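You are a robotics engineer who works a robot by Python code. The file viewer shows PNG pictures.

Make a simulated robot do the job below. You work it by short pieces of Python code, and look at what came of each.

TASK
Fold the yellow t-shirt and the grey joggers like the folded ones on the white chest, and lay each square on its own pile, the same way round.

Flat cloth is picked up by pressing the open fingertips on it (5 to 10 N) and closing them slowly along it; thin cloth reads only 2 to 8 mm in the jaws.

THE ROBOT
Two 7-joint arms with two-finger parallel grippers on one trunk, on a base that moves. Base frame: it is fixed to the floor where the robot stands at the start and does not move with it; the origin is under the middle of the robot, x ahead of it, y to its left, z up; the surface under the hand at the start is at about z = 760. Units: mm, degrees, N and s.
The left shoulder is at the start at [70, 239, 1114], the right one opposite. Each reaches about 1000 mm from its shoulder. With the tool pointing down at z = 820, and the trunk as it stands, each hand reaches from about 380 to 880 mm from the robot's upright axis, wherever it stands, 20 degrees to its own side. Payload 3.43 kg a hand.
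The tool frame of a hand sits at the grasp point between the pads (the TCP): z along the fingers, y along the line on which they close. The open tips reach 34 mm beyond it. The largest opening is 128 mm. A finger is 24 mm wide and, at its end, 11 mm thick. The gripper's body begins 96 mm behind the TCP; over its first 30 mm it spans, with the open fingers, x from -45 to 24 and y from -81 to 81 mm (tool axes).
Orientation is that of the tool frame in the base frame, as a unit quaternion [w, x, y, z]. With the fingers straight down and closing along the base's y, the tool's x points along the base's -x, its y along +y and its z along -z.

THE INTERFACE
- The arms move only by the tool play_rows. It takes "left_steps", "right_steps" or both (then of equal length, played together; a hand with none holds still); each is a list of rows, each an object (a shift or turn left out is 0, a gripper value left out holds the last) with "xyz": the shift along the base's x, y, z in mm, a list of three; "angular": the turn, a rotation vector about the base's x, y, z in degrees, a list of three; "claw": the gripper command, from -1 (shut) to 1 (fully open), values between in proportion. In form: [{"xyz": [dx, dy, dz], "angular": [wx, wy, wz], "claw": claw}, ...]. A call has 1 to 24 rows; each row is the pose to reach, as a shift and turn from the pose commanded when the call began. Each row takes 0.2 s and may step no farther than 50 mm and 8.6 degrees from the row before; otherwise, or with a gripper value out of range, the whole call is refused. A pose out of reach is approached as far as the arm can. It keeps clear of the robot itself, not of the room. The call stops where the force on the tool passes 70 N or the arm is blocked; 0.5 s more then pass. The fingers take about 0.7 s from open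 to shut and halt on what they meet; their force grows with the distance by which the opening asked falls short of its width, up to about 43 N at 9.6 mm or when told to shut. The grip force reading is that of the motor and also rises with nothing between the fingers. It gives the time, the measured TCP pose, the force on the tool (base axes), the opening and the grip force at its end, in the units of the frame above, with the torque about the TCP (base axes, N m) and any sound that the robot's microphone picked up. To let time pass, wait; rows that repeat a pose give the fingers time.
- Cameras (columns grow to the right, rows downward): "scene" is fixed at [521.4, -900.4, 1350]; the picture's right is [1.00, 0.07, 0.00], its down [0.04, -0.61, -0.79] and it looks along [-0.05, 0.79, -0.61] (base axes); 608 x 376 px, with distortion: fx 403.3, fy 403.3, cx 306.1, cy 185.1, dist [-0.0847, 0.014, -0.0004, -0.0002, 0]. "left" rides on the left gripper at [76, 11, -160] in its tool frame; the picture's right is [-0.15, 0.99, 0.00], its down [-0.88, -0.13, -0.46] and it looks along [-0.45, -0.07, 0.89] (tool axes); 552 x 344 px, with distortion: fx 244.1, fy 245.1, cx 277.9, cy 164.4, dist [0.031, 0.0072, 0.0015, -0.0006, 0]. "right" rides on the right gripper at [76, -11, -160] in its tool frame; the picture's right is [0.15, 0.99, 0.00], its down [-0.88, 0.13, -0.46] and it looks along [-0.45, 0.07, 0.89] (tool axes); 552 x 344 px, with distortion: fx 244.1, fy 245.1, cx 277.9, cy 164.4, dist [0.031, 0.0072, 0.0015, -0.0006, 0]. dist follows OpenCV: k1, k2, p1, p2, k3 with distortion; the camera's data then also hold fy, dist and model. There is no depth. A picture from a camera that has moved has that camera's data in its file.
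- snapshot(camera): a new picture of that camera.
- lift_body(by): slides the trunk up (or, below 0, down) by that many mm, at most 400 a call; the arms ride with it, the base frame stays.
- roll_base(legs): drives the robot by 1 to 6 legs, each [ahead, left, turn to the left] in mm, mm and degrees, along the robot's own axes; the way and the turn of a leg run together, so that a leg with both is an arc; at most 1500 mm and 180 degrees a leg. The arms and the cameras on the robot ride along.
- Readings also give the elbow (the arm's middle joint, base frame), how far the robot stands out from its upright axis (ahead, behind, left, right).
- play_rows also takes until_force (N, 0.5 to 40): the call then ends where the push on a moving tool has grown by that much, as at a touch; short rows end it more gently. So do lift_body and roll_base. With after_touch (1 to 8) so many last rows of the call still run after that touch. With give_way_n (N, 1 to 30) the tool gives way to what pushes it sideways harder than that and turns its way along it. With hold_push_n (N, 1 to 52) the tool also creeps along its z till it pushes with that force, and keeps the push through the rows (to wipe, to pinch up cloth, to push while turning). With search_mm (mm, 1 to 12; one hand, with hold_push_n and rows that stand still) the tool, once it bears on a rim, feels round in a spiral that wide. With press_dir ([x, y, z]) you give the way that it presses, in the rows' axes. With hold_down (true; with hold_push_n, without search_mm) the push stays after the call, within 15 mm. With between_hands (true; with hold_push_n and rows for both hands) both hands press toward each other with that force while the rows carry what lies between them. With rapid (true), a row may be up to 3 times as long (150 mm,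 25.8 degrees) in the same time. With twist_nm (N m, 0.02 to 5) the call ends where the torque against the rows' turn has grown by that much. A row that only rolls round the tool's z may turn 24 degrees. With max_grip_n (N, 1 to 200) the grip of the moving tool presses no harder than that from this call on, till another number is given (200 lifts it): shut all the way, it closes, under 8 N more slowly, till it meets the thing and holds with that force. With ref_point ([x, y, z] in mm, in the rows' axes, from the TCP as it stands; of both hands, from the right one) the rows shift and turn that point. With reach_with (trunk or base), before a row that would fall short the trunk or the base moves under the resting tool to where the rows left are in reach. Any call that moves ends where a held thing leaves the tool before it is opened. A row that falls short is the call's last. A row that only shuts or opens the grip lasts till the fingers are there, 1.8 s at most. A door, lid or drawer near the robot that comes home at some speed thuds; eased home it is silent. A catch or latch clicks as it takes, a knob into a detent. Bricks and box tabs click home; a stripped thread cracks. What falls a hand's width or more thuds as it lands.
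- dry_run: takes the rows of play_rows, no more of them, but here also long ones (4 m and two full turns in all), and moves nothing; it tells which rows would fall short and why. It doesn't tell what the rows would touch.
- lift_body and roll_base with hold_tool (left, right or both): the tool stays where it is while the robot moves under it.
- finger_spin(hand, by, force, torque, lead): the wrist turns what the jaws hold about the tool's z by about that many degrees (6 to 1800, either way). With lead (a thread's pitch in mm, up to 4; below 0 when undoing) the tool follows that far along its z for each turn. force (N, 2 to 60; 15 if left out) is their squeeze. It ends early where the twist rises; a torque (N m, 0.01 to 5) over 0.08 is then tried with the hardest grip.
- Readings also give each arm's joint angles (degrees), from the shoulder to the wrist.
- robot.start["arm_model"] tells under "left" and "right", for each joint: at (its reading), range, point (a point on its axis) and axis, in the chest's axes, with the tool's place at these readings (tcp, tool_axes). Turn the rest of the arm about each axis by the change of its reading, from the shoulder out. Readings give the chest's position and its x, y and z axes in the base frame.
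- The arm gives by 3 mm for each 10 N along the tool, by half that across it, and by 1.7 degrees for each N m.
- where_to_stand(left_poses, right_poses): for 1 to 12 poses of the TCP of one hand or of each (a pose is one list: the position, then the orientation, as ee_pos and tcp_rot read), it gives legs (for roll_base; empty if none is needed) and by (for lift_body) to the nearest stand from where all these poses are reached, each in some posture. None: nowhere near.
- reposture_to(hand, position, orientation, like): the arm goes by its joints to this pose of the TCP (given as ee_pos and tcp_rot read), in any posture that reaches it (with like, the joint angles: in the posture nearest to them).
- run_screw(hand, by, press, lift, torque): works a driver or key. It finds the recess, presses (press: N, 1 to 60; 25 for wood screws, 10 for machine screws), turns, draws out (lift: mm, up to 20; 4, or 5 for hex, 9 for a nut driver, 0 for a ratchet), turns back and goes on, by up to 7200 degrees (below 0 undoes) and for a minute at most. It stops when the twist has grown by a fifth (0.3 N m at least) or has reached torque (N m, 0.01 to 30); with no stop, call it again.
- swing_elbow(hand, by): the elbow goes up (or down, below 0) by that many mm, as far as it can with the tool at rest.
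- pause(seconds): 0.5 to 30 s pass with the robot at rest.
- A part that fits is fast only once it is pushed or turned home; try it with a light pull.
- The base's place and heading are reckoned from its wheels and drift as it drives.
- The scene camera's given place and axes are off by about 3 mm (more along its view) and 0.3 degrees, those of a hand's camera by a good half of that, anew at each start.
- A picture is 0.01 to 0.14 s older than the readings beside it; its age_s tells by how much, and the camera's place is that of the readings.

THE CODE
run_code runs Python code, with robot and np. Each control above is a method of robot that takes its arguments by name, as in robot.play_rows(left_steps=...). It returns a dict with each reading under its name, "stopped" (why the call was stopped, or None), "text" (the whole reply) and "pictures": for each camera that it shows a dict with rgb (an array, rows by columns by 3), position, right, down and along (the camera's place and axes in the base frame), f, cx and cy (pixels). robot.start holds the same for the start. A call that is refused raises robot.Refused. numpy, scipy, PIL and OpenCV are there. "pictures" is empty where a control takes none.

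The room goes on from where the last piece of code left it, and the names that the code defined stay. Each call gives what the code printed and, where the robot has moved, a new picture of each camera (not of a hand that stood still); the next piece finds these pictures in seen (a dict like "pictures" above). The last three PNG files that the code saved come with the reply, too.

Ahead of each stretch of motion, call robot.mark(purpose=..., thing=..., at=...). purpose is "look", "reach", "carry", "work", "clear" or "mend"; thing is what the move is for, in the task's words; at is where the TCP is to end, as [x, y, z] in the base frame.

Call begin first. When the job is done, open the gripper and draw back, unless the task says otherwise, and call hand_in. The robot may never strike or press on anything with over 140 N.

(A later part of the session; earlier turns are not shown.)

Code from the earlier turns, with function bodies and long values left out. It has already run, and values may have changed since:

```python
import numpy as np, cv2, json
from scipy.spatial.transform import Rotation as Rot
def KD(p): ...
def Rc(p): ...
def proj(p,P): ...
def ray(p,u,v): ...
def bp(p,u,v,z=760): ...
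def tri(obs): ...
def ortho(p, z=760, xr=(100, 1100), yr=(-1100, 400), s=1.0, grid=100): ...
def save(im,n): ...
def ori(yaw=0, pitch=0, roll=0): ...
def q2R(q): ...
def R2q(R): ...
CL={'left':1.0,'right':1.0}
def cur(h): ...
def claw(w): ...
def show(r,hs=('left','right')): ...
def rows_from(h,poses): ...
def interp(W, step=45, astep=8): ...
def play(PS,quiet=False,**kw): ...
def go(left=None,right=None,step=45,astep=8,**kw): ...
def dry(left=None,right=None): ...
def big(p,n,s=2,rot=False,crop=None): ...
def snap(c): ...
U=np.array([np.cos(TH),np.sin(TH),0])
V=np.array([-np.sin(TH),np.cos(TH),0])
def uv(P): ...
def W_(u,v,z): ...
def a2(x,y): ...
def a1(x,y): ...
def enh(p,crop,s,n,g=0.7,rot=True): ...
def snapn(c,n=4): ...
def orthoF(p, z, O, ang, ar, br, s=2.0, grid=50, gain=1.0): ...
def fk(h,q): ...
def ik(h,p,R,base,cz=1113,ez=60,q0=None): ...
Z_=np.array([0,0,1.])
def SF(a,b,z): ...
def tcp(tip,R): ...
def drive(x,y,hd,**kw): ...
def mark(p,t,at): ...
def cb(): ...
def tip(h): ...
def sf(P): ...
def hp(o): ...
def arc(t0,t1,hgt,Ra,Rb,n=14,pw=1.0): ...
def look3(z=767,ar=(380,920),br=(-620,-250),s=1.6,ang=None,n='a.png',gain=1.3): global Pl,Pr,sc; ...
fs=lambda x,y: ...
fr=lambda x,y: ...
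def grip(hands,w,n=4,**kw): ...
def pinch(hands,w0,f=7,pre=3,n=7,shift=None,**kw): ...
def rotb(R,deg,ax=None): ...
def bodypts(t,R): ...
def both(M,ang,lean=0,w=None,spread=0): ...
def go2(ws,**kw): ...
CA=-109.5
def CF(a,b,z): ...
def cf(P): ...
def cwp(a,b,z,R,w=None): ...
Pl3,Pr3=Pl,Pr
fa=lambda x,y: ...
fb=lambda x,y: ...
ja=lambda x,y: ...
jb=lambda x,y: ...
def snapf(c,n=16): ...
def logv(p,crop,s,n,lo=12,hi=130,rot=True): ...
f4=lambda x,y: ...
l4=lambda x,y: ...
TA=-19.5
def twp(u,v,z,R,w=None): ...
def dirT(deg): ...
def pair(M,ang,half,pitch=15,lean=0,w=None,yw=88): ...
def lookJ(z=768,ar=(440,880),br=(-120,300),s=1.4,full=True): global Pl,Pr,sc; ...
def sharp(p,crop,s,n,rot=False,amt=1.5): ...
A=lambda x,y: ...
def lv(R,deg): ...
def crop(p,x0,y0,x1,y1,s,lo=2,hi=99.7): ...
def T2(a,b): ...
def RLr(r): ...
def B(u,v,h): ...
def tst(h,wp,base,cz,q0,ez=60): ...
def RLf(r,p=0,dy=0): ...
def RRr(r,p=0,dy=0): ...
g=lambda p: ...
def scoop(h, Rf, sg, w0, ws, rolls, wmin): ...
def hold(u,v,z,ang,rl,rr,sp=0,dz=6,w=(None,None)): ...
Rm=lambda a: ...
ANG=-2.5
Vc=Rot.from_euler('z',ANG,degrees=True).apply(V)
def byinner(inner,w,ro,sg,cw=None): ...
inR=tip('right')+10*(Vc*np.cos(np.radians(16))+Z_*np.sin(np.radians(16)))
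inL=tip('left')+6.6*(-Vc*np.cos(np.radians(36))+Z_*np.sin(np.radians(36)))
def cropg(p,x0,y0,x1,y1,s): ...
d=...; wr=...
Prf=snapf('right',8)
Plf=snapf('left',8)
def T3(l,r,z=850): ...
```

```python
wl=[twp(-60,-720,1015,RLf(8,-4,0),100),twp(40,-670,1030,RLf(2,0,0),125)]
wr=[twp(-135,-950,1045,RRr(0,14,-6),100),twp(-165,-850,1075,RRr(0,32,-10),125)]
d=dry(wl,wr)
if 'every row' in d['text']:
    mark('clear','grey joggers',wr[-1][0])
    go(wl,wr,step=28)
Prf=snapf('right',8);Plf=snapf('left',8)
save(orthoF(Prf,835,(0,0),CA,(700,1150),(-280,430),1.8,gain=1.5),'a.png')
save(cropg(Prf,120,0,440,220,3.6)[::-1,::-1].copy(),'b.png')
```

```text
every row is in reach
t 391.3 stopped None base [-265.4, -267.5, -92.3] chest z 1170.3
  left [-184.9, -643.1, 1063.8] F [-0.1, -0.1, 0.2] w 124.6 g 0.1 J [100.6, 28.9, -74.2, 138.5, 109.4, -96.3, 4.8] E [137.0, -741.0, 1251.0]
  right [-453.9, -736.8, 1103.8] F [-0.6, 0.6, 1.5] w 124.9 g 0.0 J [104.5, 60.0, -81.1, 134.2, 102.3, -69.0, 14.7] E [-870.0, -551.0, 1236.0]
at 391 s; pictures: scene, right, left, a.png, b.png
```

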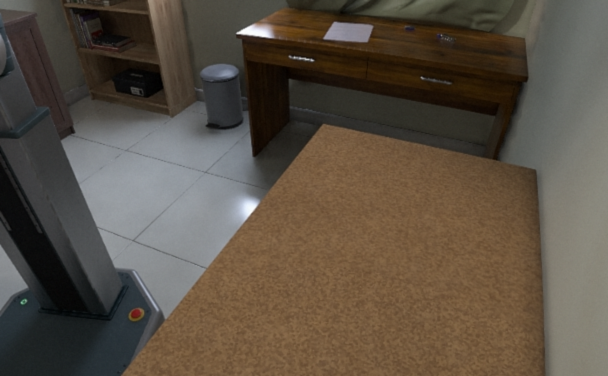

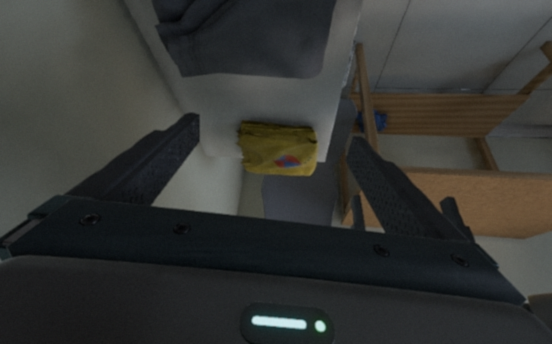

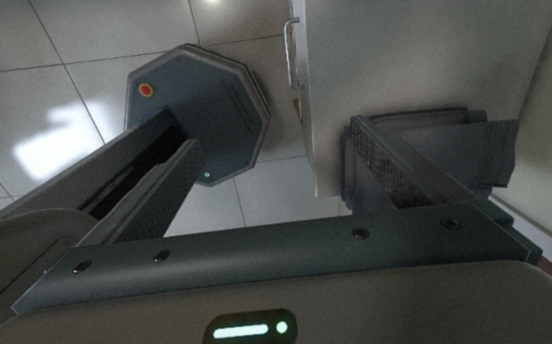

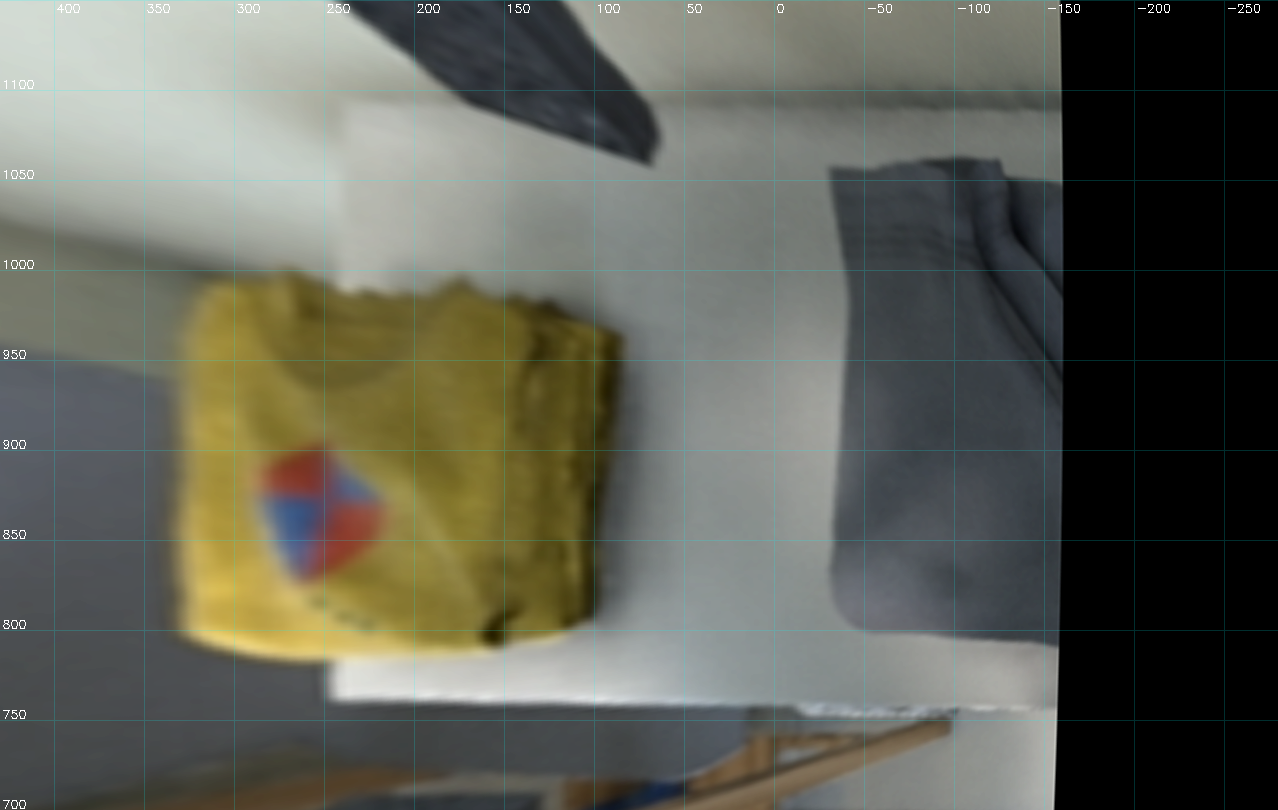

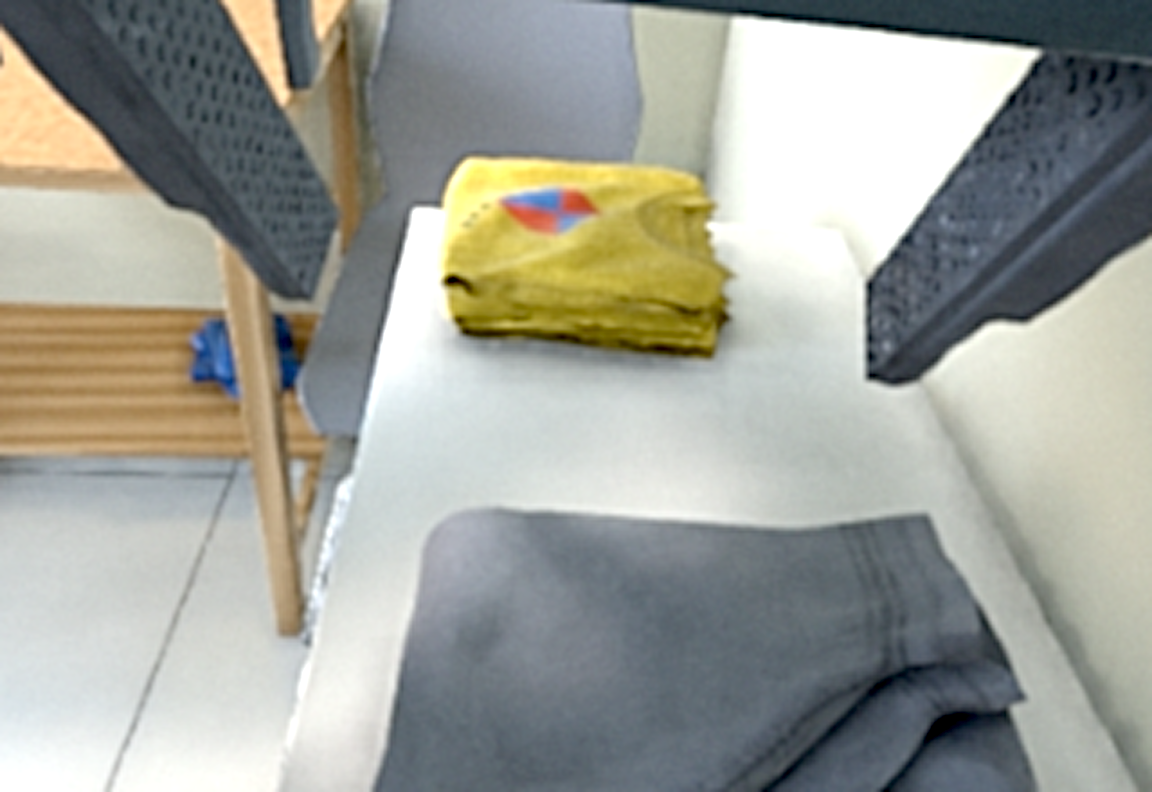

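Request:
hand_in()

```text
Handed in.
```

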